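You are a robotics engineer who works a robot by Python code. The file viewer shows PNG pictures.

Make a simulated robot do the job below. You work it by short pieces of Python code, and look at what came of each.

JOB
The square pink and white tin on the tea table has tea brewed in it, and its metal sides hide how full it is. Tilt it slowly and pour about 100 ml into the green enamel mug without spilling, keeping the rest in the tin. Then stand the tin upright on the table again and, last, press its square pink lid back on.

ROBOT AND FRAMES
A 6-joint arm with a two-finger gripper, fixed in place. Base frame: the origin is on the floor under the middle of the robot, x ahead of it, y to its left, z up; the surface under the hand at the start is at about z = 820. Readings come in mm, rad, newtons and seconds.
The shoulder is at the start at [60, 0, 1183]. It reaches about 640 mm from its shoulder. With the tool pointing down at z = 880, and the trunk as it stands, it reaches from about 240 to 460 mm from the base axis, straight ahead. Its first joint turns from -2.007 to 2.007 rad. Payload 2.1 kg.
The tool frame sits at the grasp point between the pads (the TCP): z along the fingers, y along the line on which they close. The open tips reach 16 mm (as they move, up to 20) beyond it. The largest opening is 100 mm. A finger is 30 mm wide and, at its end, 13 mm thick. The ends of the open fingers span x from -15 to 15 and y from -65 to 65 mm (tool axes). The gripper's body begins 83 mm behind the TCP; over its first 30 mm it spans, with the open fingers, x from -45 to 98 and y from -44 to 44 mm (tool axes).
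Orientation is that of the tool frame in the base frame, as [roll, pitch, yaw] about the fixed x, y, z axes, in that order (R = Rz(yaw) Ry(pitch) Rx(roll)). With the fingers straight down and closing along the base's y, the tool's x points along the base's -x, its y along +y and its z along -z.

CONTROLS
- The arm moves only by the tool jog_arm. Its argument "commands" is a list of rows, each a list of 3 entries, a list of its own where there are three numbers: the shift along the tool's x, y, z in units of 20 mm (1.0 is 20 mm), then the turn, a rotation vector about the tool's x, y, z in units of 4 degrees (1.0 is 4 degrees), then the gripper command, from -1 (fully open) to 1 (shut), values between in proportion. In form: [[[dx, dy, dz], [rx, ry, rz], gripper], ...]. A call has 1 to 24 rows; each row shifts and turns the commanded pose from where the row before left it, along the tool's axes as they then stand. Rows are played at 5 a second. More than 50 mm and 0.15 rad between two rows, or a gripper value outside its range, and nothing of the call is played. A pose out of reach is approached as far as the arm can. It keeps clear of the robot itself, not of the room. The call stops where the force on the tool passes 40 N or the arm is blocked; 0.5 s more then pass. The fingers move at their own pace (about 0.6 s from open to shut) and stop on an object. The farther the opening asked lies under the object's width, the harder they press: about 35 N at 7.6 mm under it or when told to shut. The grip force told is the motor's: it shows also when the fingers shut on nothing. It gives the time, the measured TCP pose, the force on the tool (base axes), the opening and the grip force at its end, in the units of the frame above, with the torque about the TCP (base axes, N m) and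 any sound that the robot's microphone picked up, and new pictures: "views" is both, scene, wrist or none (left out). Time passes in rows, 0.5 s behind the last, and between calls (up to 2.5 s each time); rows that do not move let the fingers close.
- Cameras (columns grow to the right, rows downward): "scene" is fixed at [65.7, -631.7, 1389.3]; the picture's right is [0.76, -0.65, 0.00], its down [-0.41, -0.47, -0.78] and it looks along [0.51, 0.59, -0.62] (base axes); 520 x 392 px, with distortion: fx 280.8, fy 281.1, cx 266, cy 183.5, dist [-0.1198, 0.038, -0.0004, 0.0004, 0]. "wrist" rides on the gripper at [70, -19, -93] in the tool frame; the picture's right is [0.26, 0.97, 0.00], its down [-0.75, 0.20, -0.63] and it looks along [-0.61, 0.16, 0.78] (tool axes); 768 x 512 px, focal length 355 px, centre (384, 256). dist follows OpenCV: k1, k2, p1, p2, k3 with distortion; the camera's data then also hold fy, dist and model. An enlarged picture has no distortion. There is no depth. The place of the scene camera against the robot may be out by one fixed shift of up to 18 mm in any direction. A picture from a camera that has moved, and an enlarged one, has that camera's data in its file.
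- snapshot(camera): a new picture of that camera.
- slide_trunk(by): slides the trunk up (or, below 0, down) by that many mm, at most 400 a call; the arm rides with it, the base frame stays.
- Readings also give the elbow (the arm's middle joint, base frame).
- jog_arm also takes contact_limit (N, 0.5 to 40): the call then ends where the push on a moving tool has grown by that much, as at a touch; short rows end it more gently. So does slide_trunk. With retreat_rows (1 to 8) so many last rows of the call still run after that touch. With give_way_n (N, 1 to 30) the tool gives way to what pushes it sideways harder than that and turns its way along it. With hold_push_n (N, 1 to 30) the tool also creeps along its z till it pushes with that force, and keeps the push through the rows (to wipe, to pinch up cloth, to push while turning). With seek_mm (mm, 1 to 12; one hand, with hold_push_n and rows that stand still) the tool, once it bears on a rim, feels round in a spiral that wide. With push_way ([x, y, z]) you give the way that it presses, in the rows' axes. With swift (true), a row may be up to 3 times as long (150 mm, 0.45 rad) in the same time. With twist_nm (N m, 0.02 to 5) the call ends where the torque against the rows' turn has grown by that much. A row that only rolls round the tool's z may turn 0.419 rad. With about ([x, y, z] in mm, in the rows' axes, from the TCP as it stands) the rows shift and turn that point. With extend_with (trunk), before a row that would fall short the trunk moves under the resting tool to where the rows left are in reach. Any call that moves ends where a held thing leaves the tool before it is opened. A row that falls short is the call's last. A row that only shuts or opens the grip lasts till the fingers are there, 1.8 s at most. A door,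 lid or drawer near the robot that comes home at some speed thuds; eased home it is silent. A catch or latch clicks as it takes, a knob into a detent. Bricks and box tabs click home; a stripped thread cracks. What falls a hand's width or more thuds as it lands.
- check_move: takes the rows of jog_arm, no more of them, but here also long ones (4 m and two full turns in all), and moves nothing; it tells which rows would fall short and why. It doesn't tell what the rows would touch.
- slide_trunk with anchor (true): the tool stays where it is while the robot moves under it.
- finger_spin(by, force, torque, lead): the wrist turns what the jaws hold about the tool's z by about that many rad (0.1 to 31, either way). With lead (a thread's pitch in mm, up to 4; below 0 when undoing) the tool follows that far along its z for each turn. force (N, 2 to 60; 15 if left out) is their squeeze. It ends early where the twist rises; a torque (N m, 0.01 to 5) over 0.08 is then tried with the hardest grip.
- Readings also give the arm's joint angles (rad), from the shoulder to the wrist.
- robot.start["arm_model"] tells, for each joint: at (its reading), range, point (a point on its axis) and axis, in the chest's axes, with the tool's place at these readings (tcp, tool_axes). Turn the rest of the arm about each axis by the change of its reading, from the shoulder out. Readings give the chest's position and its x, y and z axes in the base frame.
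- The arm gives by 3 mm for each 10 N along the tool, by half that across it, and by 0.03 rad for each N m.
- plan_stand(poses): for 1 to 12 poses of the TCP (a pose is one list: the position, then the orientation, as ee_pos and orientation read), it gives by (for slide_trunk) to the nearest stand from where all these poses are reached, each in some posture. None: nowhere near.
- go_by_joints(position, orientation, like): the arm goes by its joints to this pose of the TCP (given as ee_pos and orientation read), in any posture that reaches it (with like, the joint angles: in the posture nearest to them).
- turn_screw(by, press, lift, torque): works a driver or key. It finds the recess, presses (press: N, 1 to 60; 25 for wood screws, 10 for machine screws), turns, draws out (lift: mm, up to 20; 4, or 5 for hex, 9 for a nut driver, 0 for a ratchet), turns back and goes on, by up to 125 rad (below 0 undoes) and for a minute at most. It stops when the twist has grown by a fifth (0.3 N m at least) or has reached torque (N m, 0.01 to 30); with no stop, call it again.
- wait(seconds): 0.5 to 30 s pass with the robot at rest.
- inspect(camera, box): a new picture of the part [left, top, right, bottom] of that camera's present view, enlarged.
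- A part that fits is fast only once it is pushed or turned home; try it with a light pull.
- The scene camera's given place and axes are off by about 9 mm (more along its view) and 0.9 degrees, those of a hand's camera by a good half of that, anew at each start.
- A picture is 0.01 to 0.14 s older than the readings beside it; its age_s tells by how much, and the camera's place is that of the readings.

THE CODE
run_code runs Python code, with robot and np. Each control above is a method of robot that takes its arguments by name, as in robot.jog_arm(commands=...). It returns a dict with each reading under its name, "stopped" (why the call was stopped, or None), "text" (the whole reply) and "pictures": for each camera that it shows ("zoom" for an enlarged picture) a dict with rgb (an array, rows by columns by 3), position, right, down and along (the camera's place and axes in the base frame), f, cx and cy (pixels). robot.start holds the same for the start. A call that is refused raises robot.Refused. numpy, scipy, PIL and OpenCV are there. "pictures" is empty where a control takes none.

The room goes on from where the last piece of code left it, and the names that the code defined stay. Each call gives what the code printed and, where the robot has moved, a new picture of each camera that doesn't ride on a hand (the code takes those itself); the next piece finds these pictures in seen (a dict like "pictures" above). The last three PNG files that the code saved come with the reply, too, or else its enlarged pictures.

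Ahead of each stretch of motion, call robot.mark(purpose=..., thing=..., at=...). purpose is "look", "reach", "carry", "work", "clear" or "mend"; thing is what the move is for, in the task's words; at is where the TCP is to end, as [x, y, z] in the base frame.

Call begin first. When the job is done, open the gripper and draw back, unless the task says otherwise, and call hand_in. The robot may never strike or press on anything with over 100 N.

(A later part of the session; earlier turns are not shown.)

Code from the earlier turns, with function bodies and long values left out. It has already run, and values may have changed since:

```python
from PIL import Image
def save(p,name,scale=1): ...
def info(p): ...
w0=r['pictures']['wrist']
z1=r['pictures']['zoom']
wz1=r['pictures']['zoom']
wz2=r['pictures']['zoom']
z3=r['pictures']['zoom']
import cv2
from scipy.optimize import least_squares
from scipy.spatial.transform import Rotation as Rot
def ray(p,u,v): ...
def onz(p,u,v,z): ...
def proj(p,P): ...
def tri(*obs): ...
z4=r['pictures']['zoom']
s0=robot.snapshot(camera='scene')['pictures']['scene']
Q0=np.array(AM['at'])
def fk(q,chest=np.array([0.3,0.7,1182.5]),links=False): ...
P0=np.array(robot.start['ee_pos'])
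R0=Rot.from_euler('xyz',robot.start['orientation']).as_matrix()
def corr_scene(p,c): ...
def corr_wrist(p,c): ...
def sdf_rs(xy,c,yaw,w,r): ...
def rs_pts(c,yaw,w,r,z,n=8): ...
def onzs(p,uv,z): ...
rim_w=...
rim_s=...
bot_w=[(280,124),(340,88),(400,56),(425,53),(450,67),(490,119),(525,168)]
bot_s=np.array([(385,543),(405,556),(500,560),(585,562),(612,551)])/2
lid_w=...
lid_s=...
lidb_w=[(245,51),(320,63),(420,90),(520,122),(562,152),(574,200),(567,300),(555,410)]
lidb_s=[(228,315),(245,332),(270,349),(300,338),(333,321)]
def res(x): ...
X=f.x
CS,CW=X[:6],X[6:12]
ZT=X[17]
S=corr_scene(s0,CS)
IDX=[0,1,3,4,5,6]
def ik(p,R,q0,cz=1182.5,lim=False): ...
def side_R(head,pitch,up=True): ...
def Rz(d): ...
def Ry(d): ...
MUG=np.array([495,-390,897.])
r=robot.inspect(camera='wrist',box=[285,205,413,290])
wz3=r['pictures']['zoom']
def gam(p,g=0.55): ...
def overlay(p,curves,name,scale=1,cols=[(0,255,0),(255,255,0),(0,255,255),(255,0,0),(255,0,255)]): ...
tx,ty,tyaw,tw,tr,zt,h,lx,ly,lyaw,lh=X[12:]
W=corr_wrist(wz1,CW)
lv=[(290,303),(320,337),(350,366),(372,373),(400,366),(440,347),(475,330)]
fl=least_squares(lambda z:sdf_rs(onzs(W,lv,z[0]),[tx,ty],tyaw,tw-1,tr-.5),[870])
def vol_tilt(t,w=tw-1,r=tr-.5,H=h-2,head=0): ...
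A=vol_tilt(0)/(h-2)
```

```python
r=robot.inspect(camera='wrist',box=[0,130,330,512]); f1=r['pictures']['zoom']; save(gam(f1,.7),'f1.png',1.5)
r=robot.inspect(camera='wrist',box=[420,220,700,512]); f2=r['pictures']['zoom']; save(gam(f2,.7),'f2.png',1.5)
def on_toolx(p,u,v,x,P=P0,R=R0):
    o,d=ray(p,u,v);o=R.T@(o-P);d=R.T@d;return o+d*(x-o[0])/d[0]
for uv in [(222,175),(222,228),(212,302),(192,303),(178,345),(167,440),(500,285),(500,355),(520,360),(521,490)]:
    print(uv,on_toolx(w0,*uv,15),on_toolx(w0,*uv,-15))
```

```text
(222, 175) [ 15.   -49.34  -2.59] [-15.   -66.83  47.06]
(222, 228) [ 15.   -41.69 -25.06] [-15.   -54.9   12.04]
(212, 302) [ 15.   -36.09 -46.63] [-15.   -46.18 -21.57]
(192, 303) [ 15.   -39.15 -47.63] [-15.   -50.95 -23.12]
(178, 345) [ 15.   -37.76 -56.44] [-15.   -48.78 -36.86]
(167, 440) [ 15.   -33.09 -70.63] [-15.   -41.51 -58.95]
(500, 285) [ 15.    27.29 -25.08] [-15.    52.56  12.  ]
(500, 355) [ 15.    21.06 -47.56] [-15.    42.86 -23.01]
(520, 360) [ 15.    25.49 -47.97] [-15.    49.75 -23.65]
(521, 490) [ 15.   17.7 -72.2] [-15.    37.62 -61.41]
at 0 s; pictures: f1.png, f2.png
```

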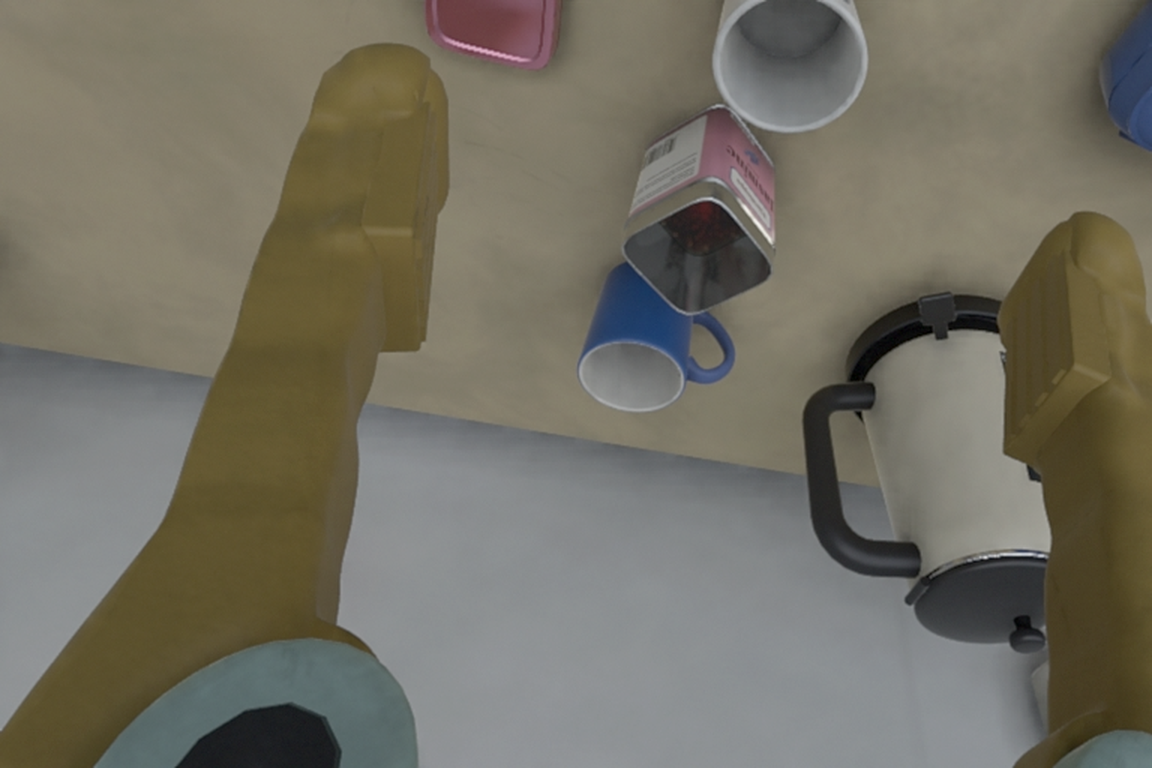

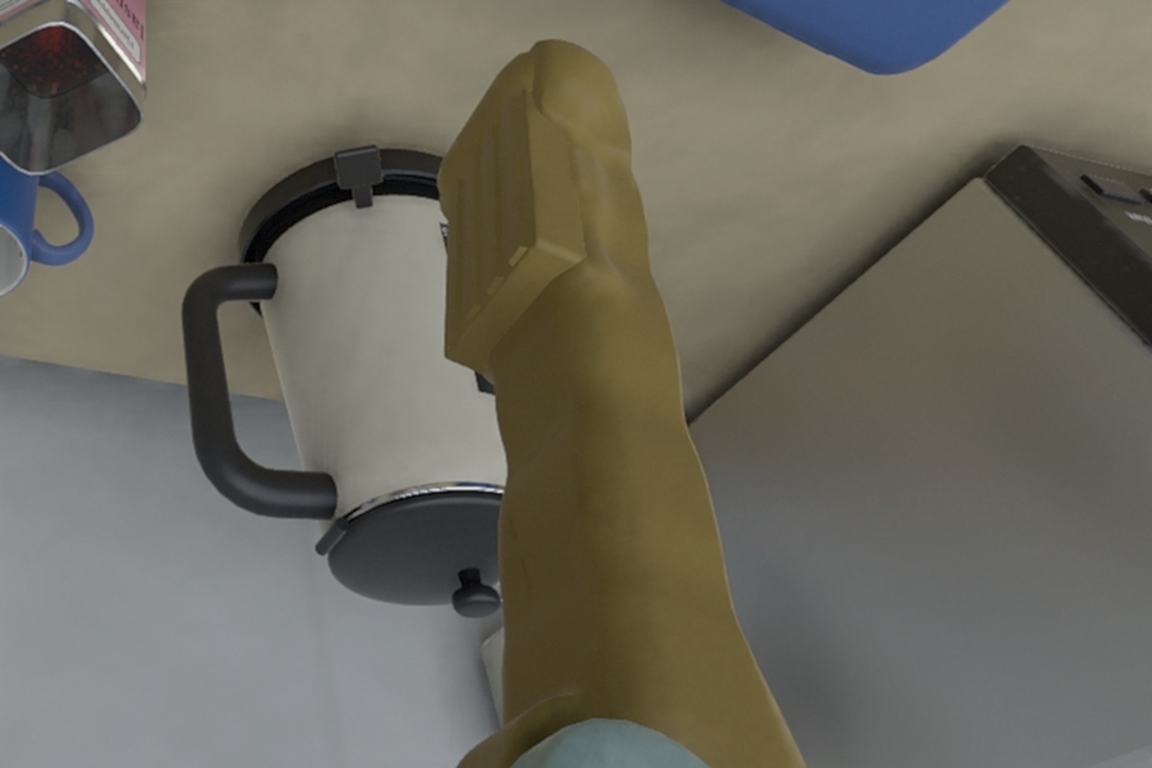

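```python
Ww=corr_wrist(w0,CW);Z1=corr_scene(z1,CS)
def f(x):
    a=onzs(Ww,[(355,160),(393,125),(432,160),(394,196),(366,185),(421,185)],x[2]);b=onzs(Z1,[(75,160),(168,149),(122,131),(120,178)],x[2])
    return np.linalg.norm(np.r_[a,b][:,:2]-x[:2],axis=1)-x[3]
WM=least_squares(f,[385,185,912,41]).x;print('white mug',WM)
def rows_from(P,R,poses,g):
    rows=[]
    for i,(p,Rn) in enumerate(poses):
        gi=g[i] if hasattr(g,'__len__') else g
        rows.append([list(map(float,R.T@(p-P)/20)),list(map(float,np.degrees(Rot.from_matrix(R.T@Rn).as_rotvec())/4)),float(gi)]);P,R=p,Rn
    return rows
def pose(r): return np.array(r['ee_pos'],float),Rot.from_euler('xyz',r['orientation']).as_matrix()
def ease(n,a=0.2):
    t=(np.arange(n)+.5)/n;v=np.minimum(1,np.minimum(t,1-t)/a+.15);s=np.cumsum(v);return s/s[-1]
def ortho(R): return Rot.from_matrix(R).as_matrix()
def rowmax(rows): return max(np.linalg.norm(r[0])*20 for r in rows),max(np.radians(np.linalg.norm(r[1])*4) for r in rows)
HEAD=47.6;u=np.array([np.cos(np.radians(HEAD)),np.sin(np.radians(HEAD)),0])
Rg=side_R(HEAD,8);pre=np.array([tx,ty,975])-85*u
qpre,e=ik(pre,Rg,[0,1.5,0,1,2.2,1,.3]);print(qpre,e)
path=[]
for s in ease(28):
    p,R,L=fk(Q0+(qpre-Q0)*s,links=True);path.append((p,ortho(R)));print(round(s,2),p,R[:,2],'cam',R@np.array([-.61,.16,.78]))
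rows=rows_from(P0,R0,path,-1);print(rowmax(rows))
print(robot.check_move(commands=rows_from(P0,R0,path[1::2]+[(np.array([tx,ty,885])+8*u,Rg)],-1))['text'])
```

```text
white mug [388.59 186.53 910.53  40.21]
[0.23 1.33 0.   1.76 2.07 1.41 0.04] 1.5603624361649803e-15
0.01 [ 306.33  156.33 1172.02] [-0.02  0.01 -1.  ] cam [ 0.59  0.17 -0.79]
0.03 [ 303.25  159.04 1165.67] [-0.06  0.03 -1.  ] cam [ 0.56  0.18 -0.81]
0.05 [ 298.95  162.99 1157.2 ] [-0.11  0.06 -0.99] cam [ 0.52  0.19 -0.83]
0.08 [ 293.64  168.29 1147.19] [-0.18  0.1  -0.98] cam [ 0.47  0.21 -0.86]
0.12 [ 287.72  175.04 1136.41] [-0.25  0.16 -0.95] cam [ 0.4   0.24 -0.89]
0.17 [ 282.54  182.37 1126.81] [-0.32  0.22 -0.92] cam [ 0.34  0.28 -0.9 ]
0.21 [ 278.7   189.85 1118.85] [-0.38  0.29 -0.88] cam [ 0.28  0.32 -0.91]
0.25 [ 276.45  197.33 1112.34] [-0.43  0.36 -0.83] cam [ 0.23  0.36 -0.91]
0.29 [ 276.    204.66 1107.07] [-0.47  0.44 -0.77] cam [ 0.19  0.41 -0.9 ]
0.33 [ 277.52  211.6  1102.82] [-0.48  0.51 -0.71] cam [ 0.16  0.45 -0.88]
0.37 [ 281.1   217.93 1099.32] [-0.49  0.59 -0.64] cam [ 0.13  0.49 -0.86]
0.42 [ 286.78  223.39 1096.31] [-0.48  0.66 -0.58] cam [ 0.12  0.54 -0.84]
0.46 [ 294.53  227.71 1093.51] [-0.45  0.73 -0.51] cam [ 0.12  0.58 -0.81]
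0.5 [ 304.24  230.63 1090.63] [-0.41  0.8  -0.44] cam [ 0.13  0.61 -0.78]
0.54 [ 315.75  231.9  1087.4 ] [-0.36  0.85 -0.38] cam [ 0.15  0.64 -0.76]
0.58 [ 328.8   231.29 1083.56] [-0.29  0.9  -0.32] cam [ 0.18  0.66 -0.73]
0.63 [ 343.11  228.59 1078.87] [-0.21  0.94 -0.26] cam [ 0.22  0.68 -0.71]
0.67 [ 358.32  223.64 1073.1 ] [-0.12  0.97 -0.21] cam [ 0.26  0.69 -0.68]
0.71 [ 374.03  216.33 1066.08] [-0.02  0.98 -0.17] cam [ 0.3   0.68 -0.67]
0.75 [ 389.79  206.6  1057.66] [ 0.08  0.99 -0.14] cam [ 0.35  0.67 -0.66]
0.79 [ 405.14  194.43 1047.73] [ 0.18  0.98 -0.12] cam [ 0.4   0.65 -0.65]
0.83 [ 419.59  179.9  1036.21] [ 0.29  0.95 -0.1 ] cam [ 0.45  0.61 -0.65]
0.88 [ 432.68  163.11 1023.1 ] [ 0.39  0.91 -0.1 ] cam [ 0.49  0.57 -0.66]
0.92 [ 443.44  145.18 1009.13] [ 0.49  0.87 -0.1 ] cam [ 0.53  0.52 -0.67]
0.95 [450.68 129.36 996.77] [ 0.56  0.82 -0.11] cam [ 0.55  0.48 -0.69]
0.97 [455.19 116.51 986.67] [ 0.61  0.78 -0.12] cam [ 0.57  0.44 -0.7 ]
0.99 [457.76 107.21 979.31] [ 0.65  0.75 -0.13] cam [ 0.58  0.42 -0.71]
1.0 [459.   101.78 975.  ] [ 0.67  0.73 -0.14] cam [ 0.58  0.4  -0.71]
(np.float64(25.151928549350046), np.float64(0.12262329759566391))
every row is in reach
at 0 s; pictures: scene
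```

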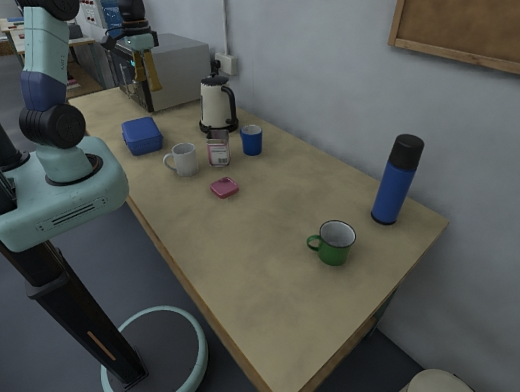

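```python
def pth(s):
    p,R=fk(Q0+(qpre-Q0)*s); return 0.3*p+0.7*(P0+(pre-P0)*s),ortho(R)
pa=[pth(.62*s) for s in ease(17)];pb=[pth(.62+.38*s) for s in ease(12)]
q=Q0;mx=0
for p,R in pa+pb:
    q2,e=ik(p,R,q);mx=max(mx,np.abs(q2-q).max(),e*100);q=q2
print(mx,q); assert mx<.2
CMD=[P0,R0];LAST=robot.start;VIEWS=[]
def go(poses,g,**k):
    global CMD,LAST
    r=robot.jog_arm(commands=rows_from(CMD[0],CMD[1],poses,g),**k);LAST=r
    P,R=pose(r)
    print('t',r['t'],'stop',r['stopped'],'pos',P,'err',P-poses[-1][0],np.degrees(Rot.from_matrix(R@poses[-1][1].T).as_rotvec()),'F',r['contact_force'],'T',r['torque'],'grip',r['grip_width'],r['gripper_force'],'q',r['joint angles'],'chest',r['chest position'],r.get('sound'))
    CMD=[P,R] if r['stopped'] else list(poses[-1])
    return r
robot.mark(purpose='reach',thing='square pink and white tin',at=[521,170,885])
r=go(pa,-1,views='wrist');print(r['text'])
w1=robot.snapshot(camera='wrist')['pictures']['wrist'];save(w1,'w1.png');PR1=pose(r)
overlay(corr_wrist(w1,CW),[rs_pts([tx,ty],tyaw,tw,tr,zt+h),rs_pts([tx,ty],tyaw,tw+3,tr+1.5,zt)],'o1.png')
```

```text
0.1150484166487471 [0.23 1.33 0.   1.76 2.07 1.41 0.04]
t 3.8 stop None pos [ 383.5  154.2 1060.2] err [0.25 0.22 0.3 ] [0.14 0.08 0.11] F [-0.5, 1.2, -0.3] T [0.0, -0.01, -0.01] grip 99.9 0.1 q [0.14, 1.171, 0.0, 1.189, 1.119, 1.628, 0.367] chest [0.3, 0.6, 1182.5] None
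t: 3.8
ee_pos: [383.5, 154.2, 1060.2]
orientation: [2.247, -1.132, 2.746]
contact_force: [-0.5, 1.2, -0.3]
torque: [0.0, -0.01, -0.01]
grip_width: 99.9
gripper_force: 0.1
joint angles: [0.14, 1.171, 0.0, 1.189, 1.119, 1.628, 0.367]
elbow: [273.2, -30.4, 1238.3]
joints allow a turn about the tool's z of: [2.618, -3.316]
trunk travel left (down, up): [-818.0, 172.0]
chest position: [0.3, 0.6, 1182.5]
chest axes: [[1.0, 0.0, 0.0], [0.0, 1.0, -0.0001], [0.0, 0.0001, 1.0]]
at 4 s; pictures: scene, w1.png, o1.png
```

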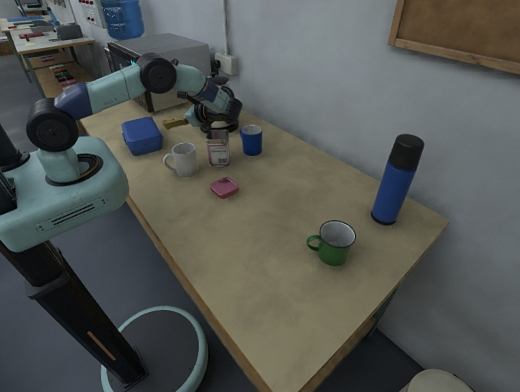

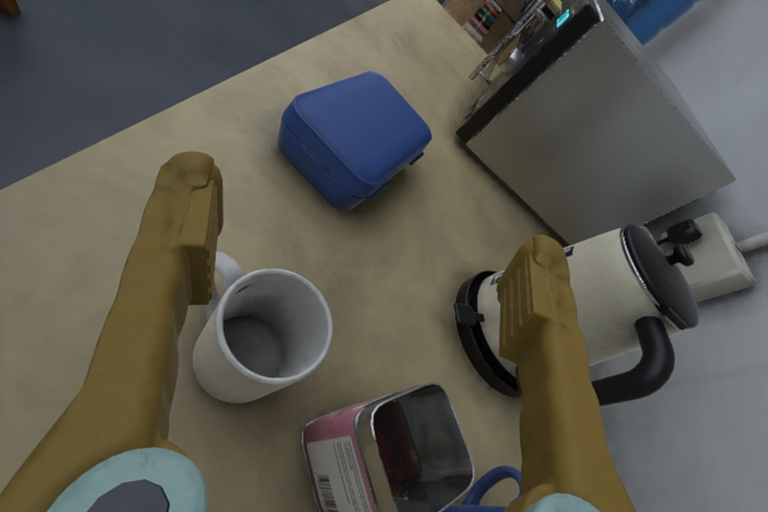

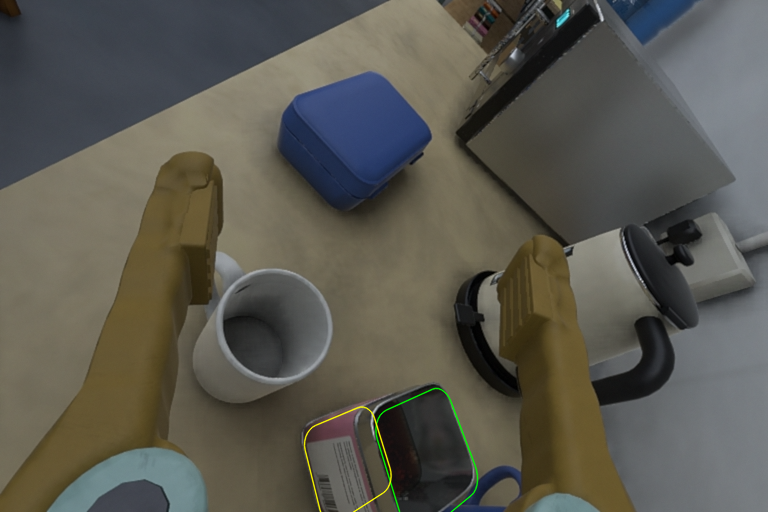

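```python
def zoom(cam,box): return robot.inspect(camera=cam,box=[int(b) for b in box])['pictures']['zoom']
def zoom_at(P,hw=44):
    c=proj(corr_scene(s0,CS),P)[0];return zoom('scene',[c[0]-hw,c[1]-hw*.75,c[0]+hw,c[1]+hw*.75])
w1t=zoom('wrist',[280,368,496,512]);w1m=zoom('wrist',[150,255,375,405]);sg1=zoom_at(PR1[0])
r=go(pb,-1);PR2=pose(r)
w2=robot.snapshot(camera='wrist')['pictures']['wrist'];sg2=zoom_at(PR2[0])
save(gam(w1t,.75),'w1t.png');save(gam(w2,.75),'w2.png',1.5)
overlay(corr_wrist(w2,CW),[rs_pts([tx,ty],tyaw,tw,tr,zt+h),rs_pts([tx,ty],tyaw,tw+3,tr+1.5,zt)],'o1.png')
```

```text
t 6.7 stop None pos [460.5 101.9 974.8] err [ 1.5   0.12 -0.2 ] [ 0.03 -0.21  0.05] F [-0.2, 0.2, -0.8] T [0.02, -0.01, -0.01] grip 99.9 0.1 q [0.232, 1.337, 0.0, 1.749, 2.07, 1.407, 0.047] chest [0.3, 0.6, 1182.5] None
at 7 s; pictures: scene, w1t.png, w2.png, o1.png
```

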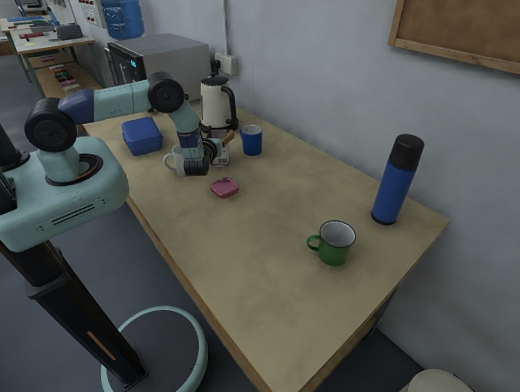

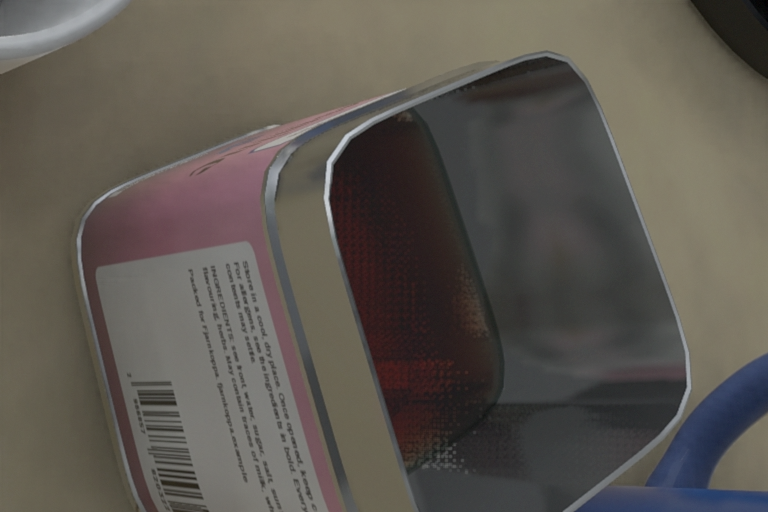

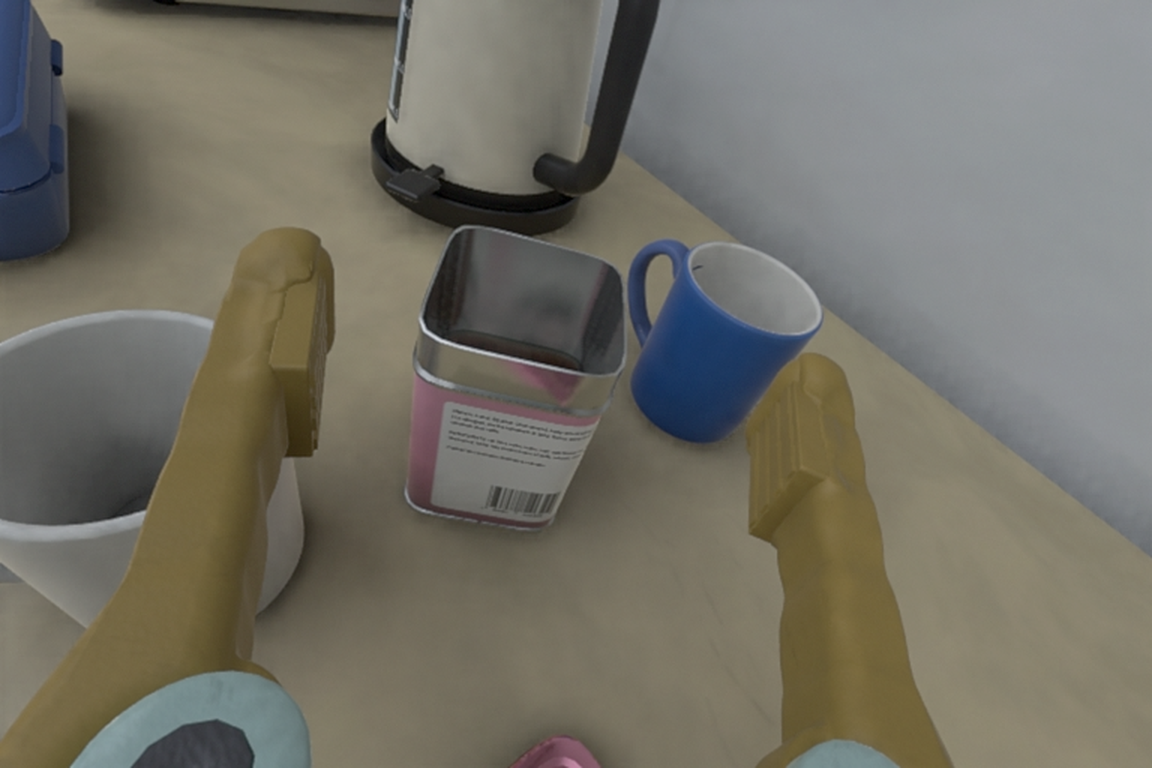

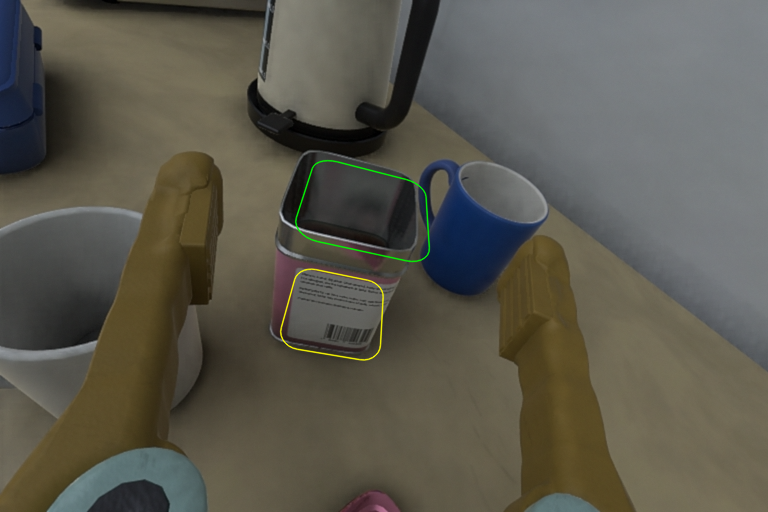

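```python
w2t=zoom('wrist',[252,142,444,270]);w2b=zoom('wrist',[240,250,420,370]);w2k=zoom('wrist',[230,60,560,280])
save(gam(w2t,.75),'a.png');save(gam(w2b,.75),'b.png');save(gam(w1m,.75),'c.png')
```

```text
at 7 s; pictures: a.png, b.png, c.png
```

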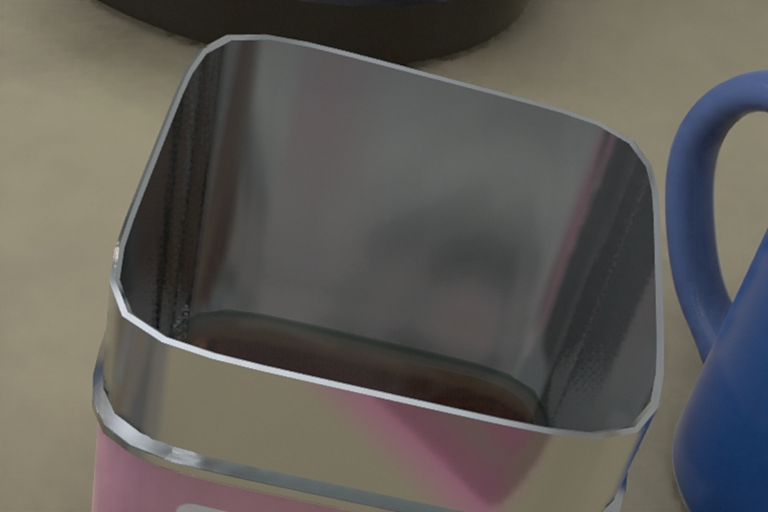

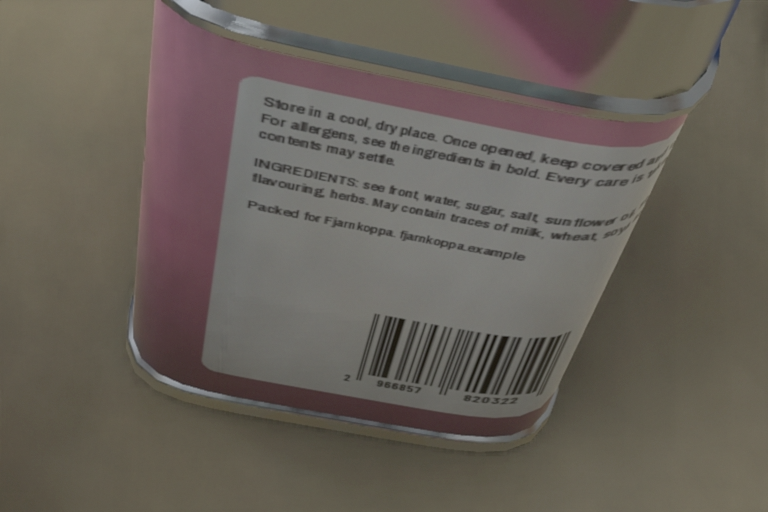

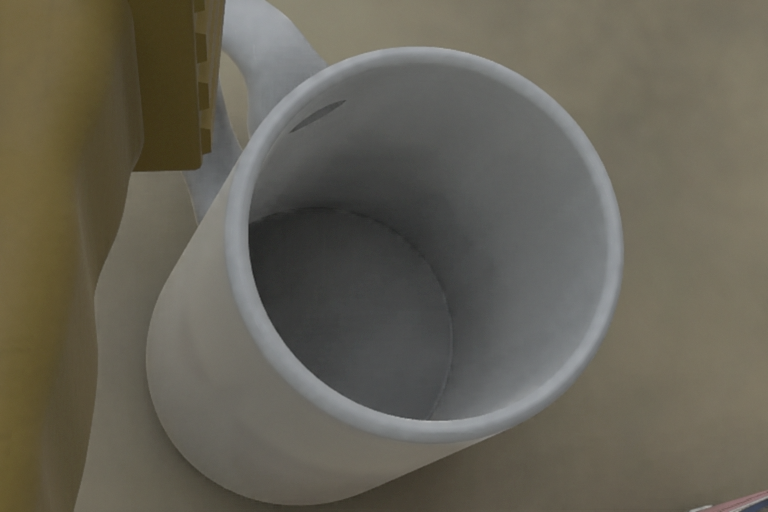

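```python
from scipy.ndimage import map_coordinates,gaussian_filter
def gray(p): return np.asarray(p['rgb']).astype(float).mean(2)
def samp(G,uv): return map_coordinates(G,[uv[...,1]-.5,uv[...,0]-.5],order=1,mode='nearest')
def rays(p,uv):
    uv=np.array(uv,float)
    if 'dist' in p: return np.array([ray(p,*a)[1] for a in uv])
    return np.outer((uv[:,0]-p['cx'])/p['f'],p['right'])+np.outer((uv[:,1]-p['cy'])/p['f'],p['down'])+p['along']
def onzs(p,uv,z):
    d=rays(p,uv);o=np.array(p['position']);return o+d*((z-o[2])/d[:,2])[:,None]
def sdf_poly(xy,c,yaw,w,r):
    V=rs_pts(c,yaw,w,r,0,4)[:,:2];E=np.roll(V,-1,0)-V;N=np.c_[E[:,1],-E[:,0]];N/=np.linalg.norm(N,axis=1)[:,None]
    return (xy[:,:2]@N.T-(V*N).sum(1)).max(1)
def snap(p,pts,rad=5,step=22):
    G=gaussian_filter(np.asarray(p['rgb'])[...,2].astype(float),1.2);pts=np.array(pts,float);out=[]
    for a,b in zip(pts[:-1],pts[1:]):
        L=np.linalg.norm(b-a);t=(b-a)/L;n=np.array([-t[1],t[0]]);k=max(1,int(L/step))
        for s in (np.arange(k)+.5)/k:
            c=a+(b-a)*s;o=np.arange(-rad,rad+.01,.2);v=sum(samp(G,c+o[:,None]*n+t*j) for j in(-3,-1,1,3));i=v.argmax()
            if 0<i<len(o)-1: out.append(c+o[i]*n)
    return np.array(out)
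RIM=[(wz1,snap(wz1,rim_w+rim_w[:1])),
 (w1t,snap(w1t,[(415,508),(338,250),(327,198),(331,160),(348,137),(400,110),(510,64),(545,54),(567,58),(590,92),(680,327),(689,368),(685,405),(668,436),(575,506)])),
 (w2t,snap(w2t,[(228,37),(268,38),(595,122),(632,142),(651,170),(656,205),(660,365),(655,407),(636,430),(595,434),(545,430),(215,355),(165,340),(127,314),(114,280),(121,243),(180,88),(204,52),(228,37)]))]
BOT=[(wz1,snap(wz1,bot_w[:5])),(w1t,snap(w1t,[(137,500),(85,290),(78,245),(84,212),(100,198)])),(w2b,snap(w2b,[(133,335),(140,360),(162,379),(198,391),(450,436),(490,440),(522,437),(542,421)]))]
gx,gy=np.meshgrid(np.arange(180,840,1.),np.arange(-300,620,1.),indexing='ij')
def orthoimg(p,z,gx=gx,gy=gy):
    Pw=np.c_[gx.ravel(),gy.ravel(),np.full(gx.size,z)];uv=proj(p,Pw).reshape(*gx.shape,2)
    rgb=np.asarray(p['rgb']).astype(float);H,Wd=rgb.shape[:2];sm=gaussian_filter(rgb,(1,1,0))+1
    rg=sm[...,0]/sm[...,1];bg=sm[...,2]/sm[...,1]
    m=(rg>1.0)&(rg<1.17)&(bg>.66)&(bg<.84)&(sm[...,1]>55)
    gm=np.hypot(*np.gradient(np.log(sm.mean(2))));m&=gm<.03
    m=cv2.erode(m.astype(np.uint8),np.ones((9,9)),borderValue=0).astype(float)
    M=(samp(m,uv)>.99)&(((Pw-p['position'])@p['along']).reshape(gx.shape)>30)
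    I=samp(np.log(rgb.mean(2)+1),uv);Mf=M.astype(float)
    nb=lambda s:gaussian_filter(I*Mf,s)/(gaussian_filter(Mf,s)+1e-6)
    return ((nb(1.5)-nb(6))*Mf).astype(np.float32),M
def tmatch(a,b,z,hw=22,sr=16,th=.6,gx=gx,gy=gy):
    A,MA=orthoimg(a,z,gx,gy);B,MB=orthoimg(b,z,gx,gy);U=[];V=[]
    for i in range(hw+sr,gx.shape[0]-hw-sr-1,18):
        for j in range(hw+sr,gx.shape[1]-hw-sr-1,18):
            sl=np.s_[i-hw:i+hw+1,j-hw:j+hw+1]
            if MA[sl].mean()<.95 or MB[sl].mean()<.95: continue
            C=cv2.matchTemplate(B[i-hw-sr:i+hw+sr+1,j-hw-sr:j+hw+sr+1],A[sl],cv2.TM_CCOEFF_NORMED);k,l=np.unravel_index(C.argmax(),C.shape)
            if C.max()<th or min(k,l)<1 or max(k,l)>2*sr-1: continue
            dk=.5*(C[k-1,l]-C[k+1,l])/(C[k-1,l]-2*C[k,l]+C[k+1,l]);dl=.5*(C[k,l-1]-C[k,l+1])/(C[k,l-1]-2*C[k,l]+C[k,l+1])
            U.append([gx[i,j],gy[i,j],z]);V.append([gx[i,j]+k+dk-sr,gy[i,j]+l+dl-sr,z])
    return (proj(a,U),proj(b,V)) if U else (np.zeros((0,2)),)*2
TM=[]
for a,b in((w0,w1),(w0,w2),(w1,w2)):
    U,V=tmatch(corr_wrist(a,CW),corr_wrist(b,CW),ZT);print(len(U));
    if len(U):TM.append((a,U,b,V))
def res2(x,parts=False):
    cw=x[:6];tx,ty,tyaw,tw,tr,zt,h,bw=x[6:];o=[]
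    for p,uv in RIM:o.append(sdf_poly(onzs(corr_wrist(p,cw),uv,zt+h),[tx,ty],tyaw,tw,tr)/.4)
    for p,uv in BOT:o.append(sdf_poly(onzs(corr_wrist(p,cw),uv,zt+3),[tx,ty],tyaw,tw+bw,tr+bw/2)/.8)
    for a,U,b,V in TM:o.append((onzs(corr_wrist(a,cw),U,zt)-onzs(corr_wrist(b,cw),V,zt))[:,:2].ravel()/.8)
    o.append(np.r_[cw[:3]/3,cw[3:]/.006,(bw-2)/1])
    return o if parts else np.concatenate(o)
f=least_squares(res2,np.r_[CW,X[12:19],2],x_scale='jac',loss='soft_l1');X2=f.x
np.set_printoptions(precision=4);print(X2,np.sqrt(np.diag(np.linalg.inv(f.jac.T@f.jac))),[round(float(np.sqrt((o**2).mean())),2) for o in res2(X2,True)],sep='\n');np.set_printoptions(precision=2)
```

```text
56
24
35
[  4.6657  -2.0195   2.3406   0.0022  -0.0043  -0.0086 513.5458 167.7433   0.8282  73.0915  14.1901 821.1056 111.751    3.4905]
[0.2126 0.2215 0.1979 0.0005 0.0004 0.0003 0.4441 0.2195 0.0031 0.1826 0.2786 0.4706 0.4288 0.5689]
[0.61, 0.55, 0.39, 0.49, 0.18, 0.51, 0.65, 3.16, 0.98, 1.1]
at 7 s; pictures: none, as the robot has not moved
```

```python
CW=X2[:6];ZT=X2[11];TM=[]
for a,b in((w0,w1),(w0,w2),(w1,w2)):
    U,V=tmatch(corr_wrist(a,CW),corr_wrist(b,CW),ZT,sr=4);TM.append((a,U,b,V))
f=least_squares(res2,X2,x_scale='jac',loss='soft_l1');X2=f.x;CW=X2[:6];tx,ty,tyaw,tw,tr,ZT,h,bw=X2[6:];zt=ZT
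print(np.round(X2,4).tolist(),[round(float(np.sqrt((o**2).mean())),2) for o in res2(X2,True)])
def res3(x):
    cs=x[:6];lx,ly,lyaw,lh,lw=x[6:];o=[]
    o+=list(sdf_poly(onzs(corr_scene(z3,cs),rim_s,zt+h),[tx,ty],tyaw,tw,tr)/.8)
    o+=list(sdf_poly(onzs(corr_scene(z3,cs),bot_s,zt+2),[tx,ty],tyaw,tw+3,tr+1.5)/1.5)
    o+=list(sdf_poly(onzs(corr_wrist(wz2,CW),lid_w,zt+lh),[lx,ly],lyaw,lw-1,tr+1)/.6)
    o+=list(sdf_poly(onzs(corr_scene(z1,cs),lid_s,zt+lh),[lx,ly],lyaw,lw-1,tr+1)/1.5)
    o+=list(sdf_poly(onzs(corr_wrist(wz2,CW),lidb_w,zt+.5),[lx,ly],lyaw,lw+1.5,tr+2)/.6)
    o+=list(sdf_poly(onzs(corr_scene(z1,cs),lidb_s,zt+.5),[lx,ly],lyaw,lw+1.5,tr+2)/1.5)
    for y,uv in((-57,(630,630)),(57,(510,555))):
        o+=list((proj(corr_scene(z4,cs),P0+R0@np.array([0,y,16]))[0]-np.array(uv)/2)/3)
    for a,U,b,V in SM:o+=list((onzs(corr_scene(a,cs),U,zt)-onzs(corr_wrist(b,CW),V,zt))[:,:2].ravel()/2.5)
    return np.r_[o,cs[:3]/10,cs[3:]/.01]
SM=[]
f=least_squares(res3,np.r_[CS,lx,ly,lyaw,lh,76],x_scale='jac',loss='soft_l1');X3=f.x;CS=X3[:6]
for b in (w0,w2):
    U,V=tmatch(corr_scene(s0,CS),corr_wrist(b,CW),ZT,hw=32,sr=7,th=.55);print(len(U))
    if len(U):SM.append((s0,U,b,V))
f=least_squares(res3,X3,x_scale='jac',loss='soft_l1');X3=f.x;print(np.round(CS,4).tolist(),np.round(X3,4).tolist(),f.cost);CS=X3[:6];lx,ly,lyaw,lh,lw=X3[6:]
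def f(x):
    a=onzs(corr_wrist(w0,CW),[(355,160),(432,160),(394,196),(366,185),(421,185)],x[2]);b=onzs(corr_wrist(w1m,CW),[(225,230),(415,47),(624,255),(440,442),(280,373),(565,110)],x[2])
    return np.linalg.norm(np.r_[a,b][:,:2]-x[:2],axis=1)-x[3]
WM=least_squares(f,[385,185,912,41]).x;HEAD=np.degrees(tyaw);u=Rz(HEAD)[:,0];v=Rz(HEAD)[:,1];print('white',WM,(WM[:2]-[tx,ty])@u[:2],(WM[:2]-[tx,ty])@v[:2])
for p,uv in((wz1,lv),(w1t,[(432,135),(465,235),(498,335),(504,370),(498,405)]),(w2t,[(232,310),(300,322),(400,344),(480,364),(520,384)])):
    fl=least_squares(lambda z:sdf_poly(onzs(corr_wrist(p,CW),uv,z[0]),[tx,ty],tyaw,tw-.8,tr-.4),[870]);print('level under rim',zt+h-fl.x,fl.fun)
g1=zoom('scene',[296,210,372,270]);save(gam(g1,.75),'g1.png',2)
```

```text
[4.3272, -2.0751, 2.311, 0.0023, -0.0037, -0.0085, 513.0481, 167.5702, 0.8283, 72.9121, 14.1361, 821.4147, 111.8363, 3.1349] [0.61, 0.57, 0.39, 0.43, 0.17, 0.46, 0.6, 0.91, 0.82, 1.0]
110
35
[2.5968, 22.2781, 14.0041, 0.0021, -0.0145, 0.0047] [1.8692, 14.7052, 19.3766, 0.002, -0.012, 0.0065, 429.8308, 14.2552, -0.0008, 16.3028, 76.7344] 41.02459007022199
white [386.57 188.98 913.36  40.28] -69.74084681121725 107.66447189480915
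level under rim [58.35] [-0.1   0.05  0.16  0.23 -0.43 -0.09  0.08]
level under rim [58.61] [ 0.1  -0.27 -0.28  0.09  0.59]
level under rim [57.75] [ 0.12  0.11  0.41  0.01 -0.78]
at 7 s; pictures: g1.png
```

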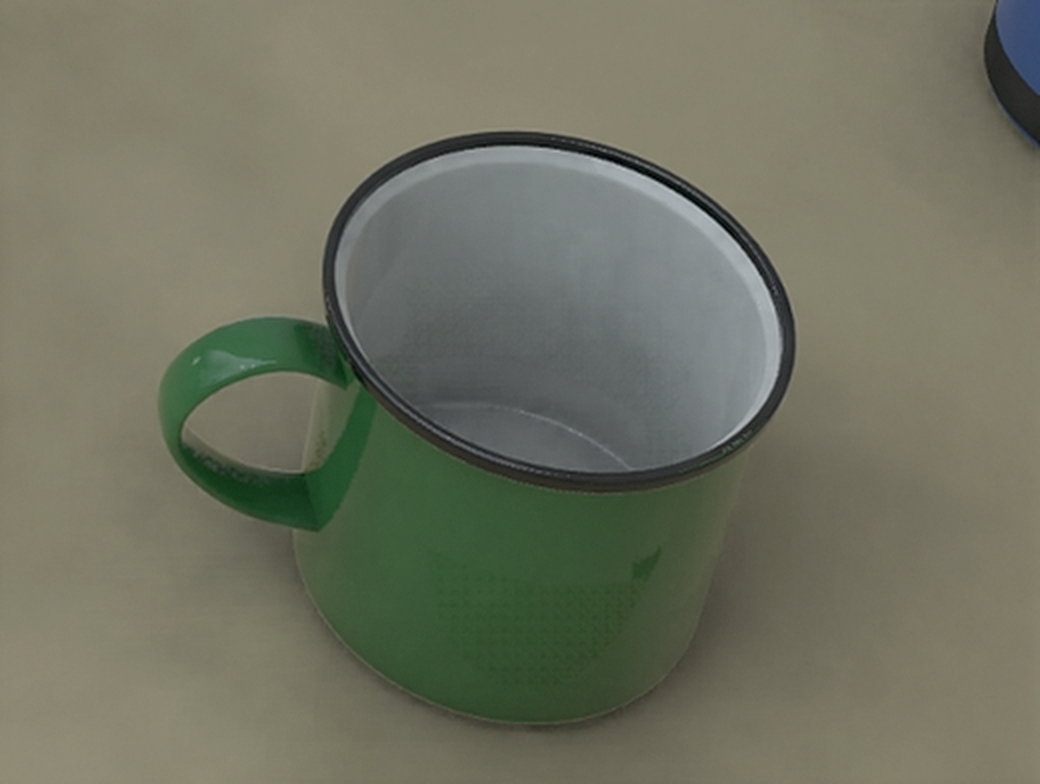

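```python
mrim=np.array([(329,280),(345,215),(410,160),(510,138),(620,156),(710,210),(770,280),(787,345),(765,418),(700,466),(600,481),(500,463),(410,416),(352,350)])/2
mbot=np.array([(297,565),(330,630),(400,688),(480,718),(550,725),(620,708),(675,668)])/2
mflo=np.array([(450,403),(500,406),(550,421),(600,445),(628,467)])/2
def f(x):
    G=corr_scene(g1,CS);d=lambda uv,z:np.linalg.norm(onzs(G,uv,z)[:,:2]-x[:2],axis=1)
    return np.r_[d(mrim,x[2])-x[3],d(mbot,ZT+2)-x[4],d(mflo,ZT+3)-x[5]]
fm=least_squares(f,[495,-385,900,44,40,36]);GM=fm.x;print('green',GM,np.abs(fm.fun).max(),'handle',onz(corr_scene(g1,CS),85,200,GM[2]-25))
for i in range(2):
    r=robot.wait(seconds=2);print(r['contact_force'],r['torque'])
print(r['text'])
def bez(pts,s):
    pts=[np.array(p,float) for p in pts]
    while len(pts)>1: pts=[a+(b-a)*s for a,b in zip(pts[:-1],pts[1:])]
    return pts[0]
def slerp(Ra,Rb,s): return Ra@Rot.from_rotvec(Rot.from_matrix(Ra.T@Rb).as_rotvec()*s).as_matrix()
Rg=side_R(HEAD,8);T0=np.array([tx,ty,0]);ez=np.array([0,0,1.]);pg=T0+8*u+889*ez
robot.mark(purpose='reach',thing='square pink and white tin',at=pg.tolist())
pts=[CMD[0],T0-50*u+955*ez,T0-25*u+895*ez,pg]
r=go([(bez(pts,s),slerp(CMD[1],Rg,s)) for s in ease(12,.3)],-1)
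w3=robot.snapshot(camera='wrist')['pictures']['wrist'];PR3=pose(r)
overlay(gam(corr_wrist(w3,CW),.75),[rs_pts([tx,ty],tyaw,tw,tr,zt+h,4)],'o1.png',1.5)
save(zoom_at(PR3[0],60),'a.png',2)
```

```text
green [ 497.73 -384.96  899.28   42.99   41.13   38.36] 0.5843447026325066 handle [ 440.83 -341.15  874.28]
[0.0, 0.5, -0.2] [0.02, 0.03, 0.01]
[-0.8, 1.1, -0.3] [-0.01, -0.01, -0.01]
t: 10.7
ee_pos: [460.6, 102.3, 974.9]
orientation: [3.12, -1.434, 0.854]
contact_force: [-0.8, 1.1, -0.3]
mean force: [-0.23, 0.0, -0.22]
torque: [-0.01, -0.01, -0.01]
grip_width: 99.9
gripper_force: 0.1
joint angles: [0.232, 1.337, 0.0, 1.749, 2.07, 1.407, 0.047]
elbow: [273.2, -50.5, 1204.9]
trunk travel left (down, up): [-818.0, 172.0]
chest position: [0.4, 0.6, 1182.5]
chest axes: [[1.0, 0.0, 0.0], [0.0, 1.0, -0.0001], [0.0, 0.0001, 1.0]]
t 13.3 stop None pos [519.9 172.6 889.7] err [ 1.44 -0.86  0.7 ] [-0.19 -0.03  0.07] F [0.3, 0.0, 0.3] T [-0.04, 0.04, 0.03] grip 99.9 0.0 q [-0.042, 1.866, 0.0, 0.841, 2.258, 1.134, 0.333] chest [0.4, 0.8, 1182.5] None
at 13 s; pictures: scene, o1.png, a.png
```

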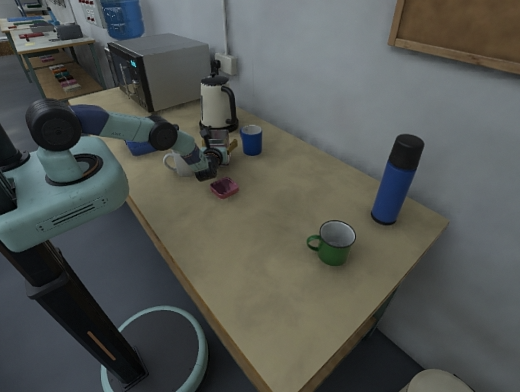

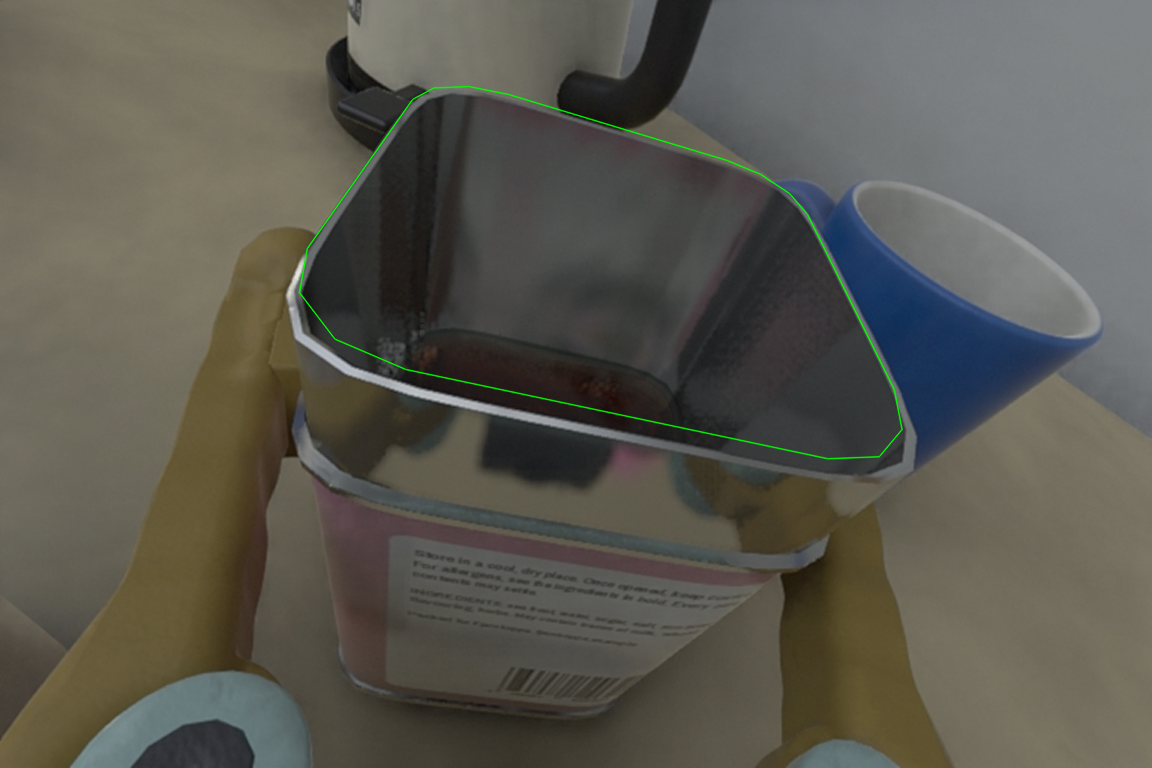

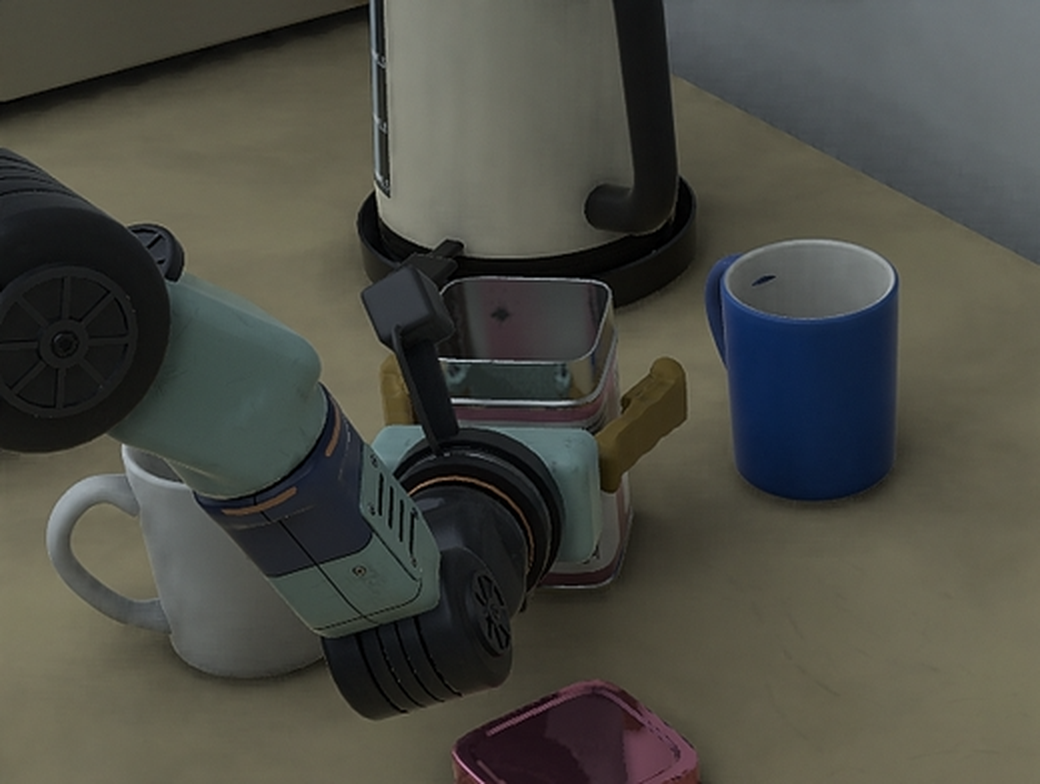

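```python
rim3=np.array([(428,94),(465,93),(510,102),(735,166),(770,183),(797,204),(815,230),(898,392),(911,440),(907,470),(850,476),(800,469),(410,390),(345,370),(303,340),(292,295),(305,255),(405,112),(428,94)])/1.5
RIM.append((w3,snap(w3,rim3,rad=4,step=16)))
U,V=tmatch(corr_wrist(w0,CW),corr_wrist(w3,CW),ZT,sr=6);print(len(U))
if len(U):TM.append((w0,U,w3,V))
def res2(x,parts=False):
    cw=x[:6];tx,ty,tyaw,tw,tr,zt,h,bw=x[6:];o=[]
    for (p,uv),s in zip(RIM,(.4,.3,.2,.15)):o.append(sdf_poly(onzs(corr_wrist(p,cw),uv,zt+h),[tx,ty],tyaw,tw,tr)/s)
    for p,uv in BOT:o.append(sdf_poly(onzs(corr_wrist(p,cw),uv,zt+3),[tx,ty],tyaw,tw+bw,tr+bw/2)/.8)
    for a,U,b,V in TM:o.append((onzs(corr_wrist(a,cw),U,zt)-onzs(corr_wrist(b,cw),V,zt))[:,:2].ravel()/1.2)
    o.append(np.r_[cw[:3]/3,cw[3:]/.006,(bw-2)/1])
    return o if parts else np.concatenate(o)
f=least_squares(res2,X2,x_scale='jac',loss='soft_l1');X2=f.x;CW=X2[:6];tx,ty,tyaw,tw,tr,ZT,h,bw=X2[6:];zt=ZT
print(np.round(X2,4).tolist(),[round(float(np.sqrt((o**2).mean())),2) for o in res2(X2,True)])
print('tin in tool',PR3[1].T@(np.array([tx,ty,PR3[0][2]])-PR3[0]))
lv3=zoom('wrist',[255,180,480,330])
r=go([tuple(CMD)]*5,[-.8,-.65,-.5,-.35,-.25])
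w4=robot.snapshot(camera='wrist')['pictures']['wrist'];PR4=pose(r)
overlay(gam(corr_wrist(w4,CW),.75),[rs_pts([tx,ty],tyaw,tw,tr,zt+h,4)],'o1.png',1.5)
save(zoom_at(PR3[0],44),'a.png',2)
```

```text
27
[4.2229, -5.5333, 0.9209, -0.0053, -0.004, -0.0118, 511.3839, 166.921, 0.8332, 72.3022, 13.6797, 820.9087, 115.4991, -0.2828] [2.03, 1.12, 3.07, 3.88, 0.36, 0.64, 0.87, 0.49, 1.24, 0.98, 1.3, 1.5]
tin in tool [-1.4  -2.45 -9.84]
t 15.4 stop None pos [519.7 172.8 889.5] err [ 1.24 -0.66  0.5 ] [-0.3   0.1   0.07] F [-1.1, -1.0, 0.9] T [0.03, -0.03, -0.02] grip 82.5 31.1 q [-0.042, 1.866, 0.0, 0.841, 2.258, 1.134, 0.332] chest [0.3, 0.6, 1182.5] None
at 15 s; pictures: scene, o1.png, a.png
```

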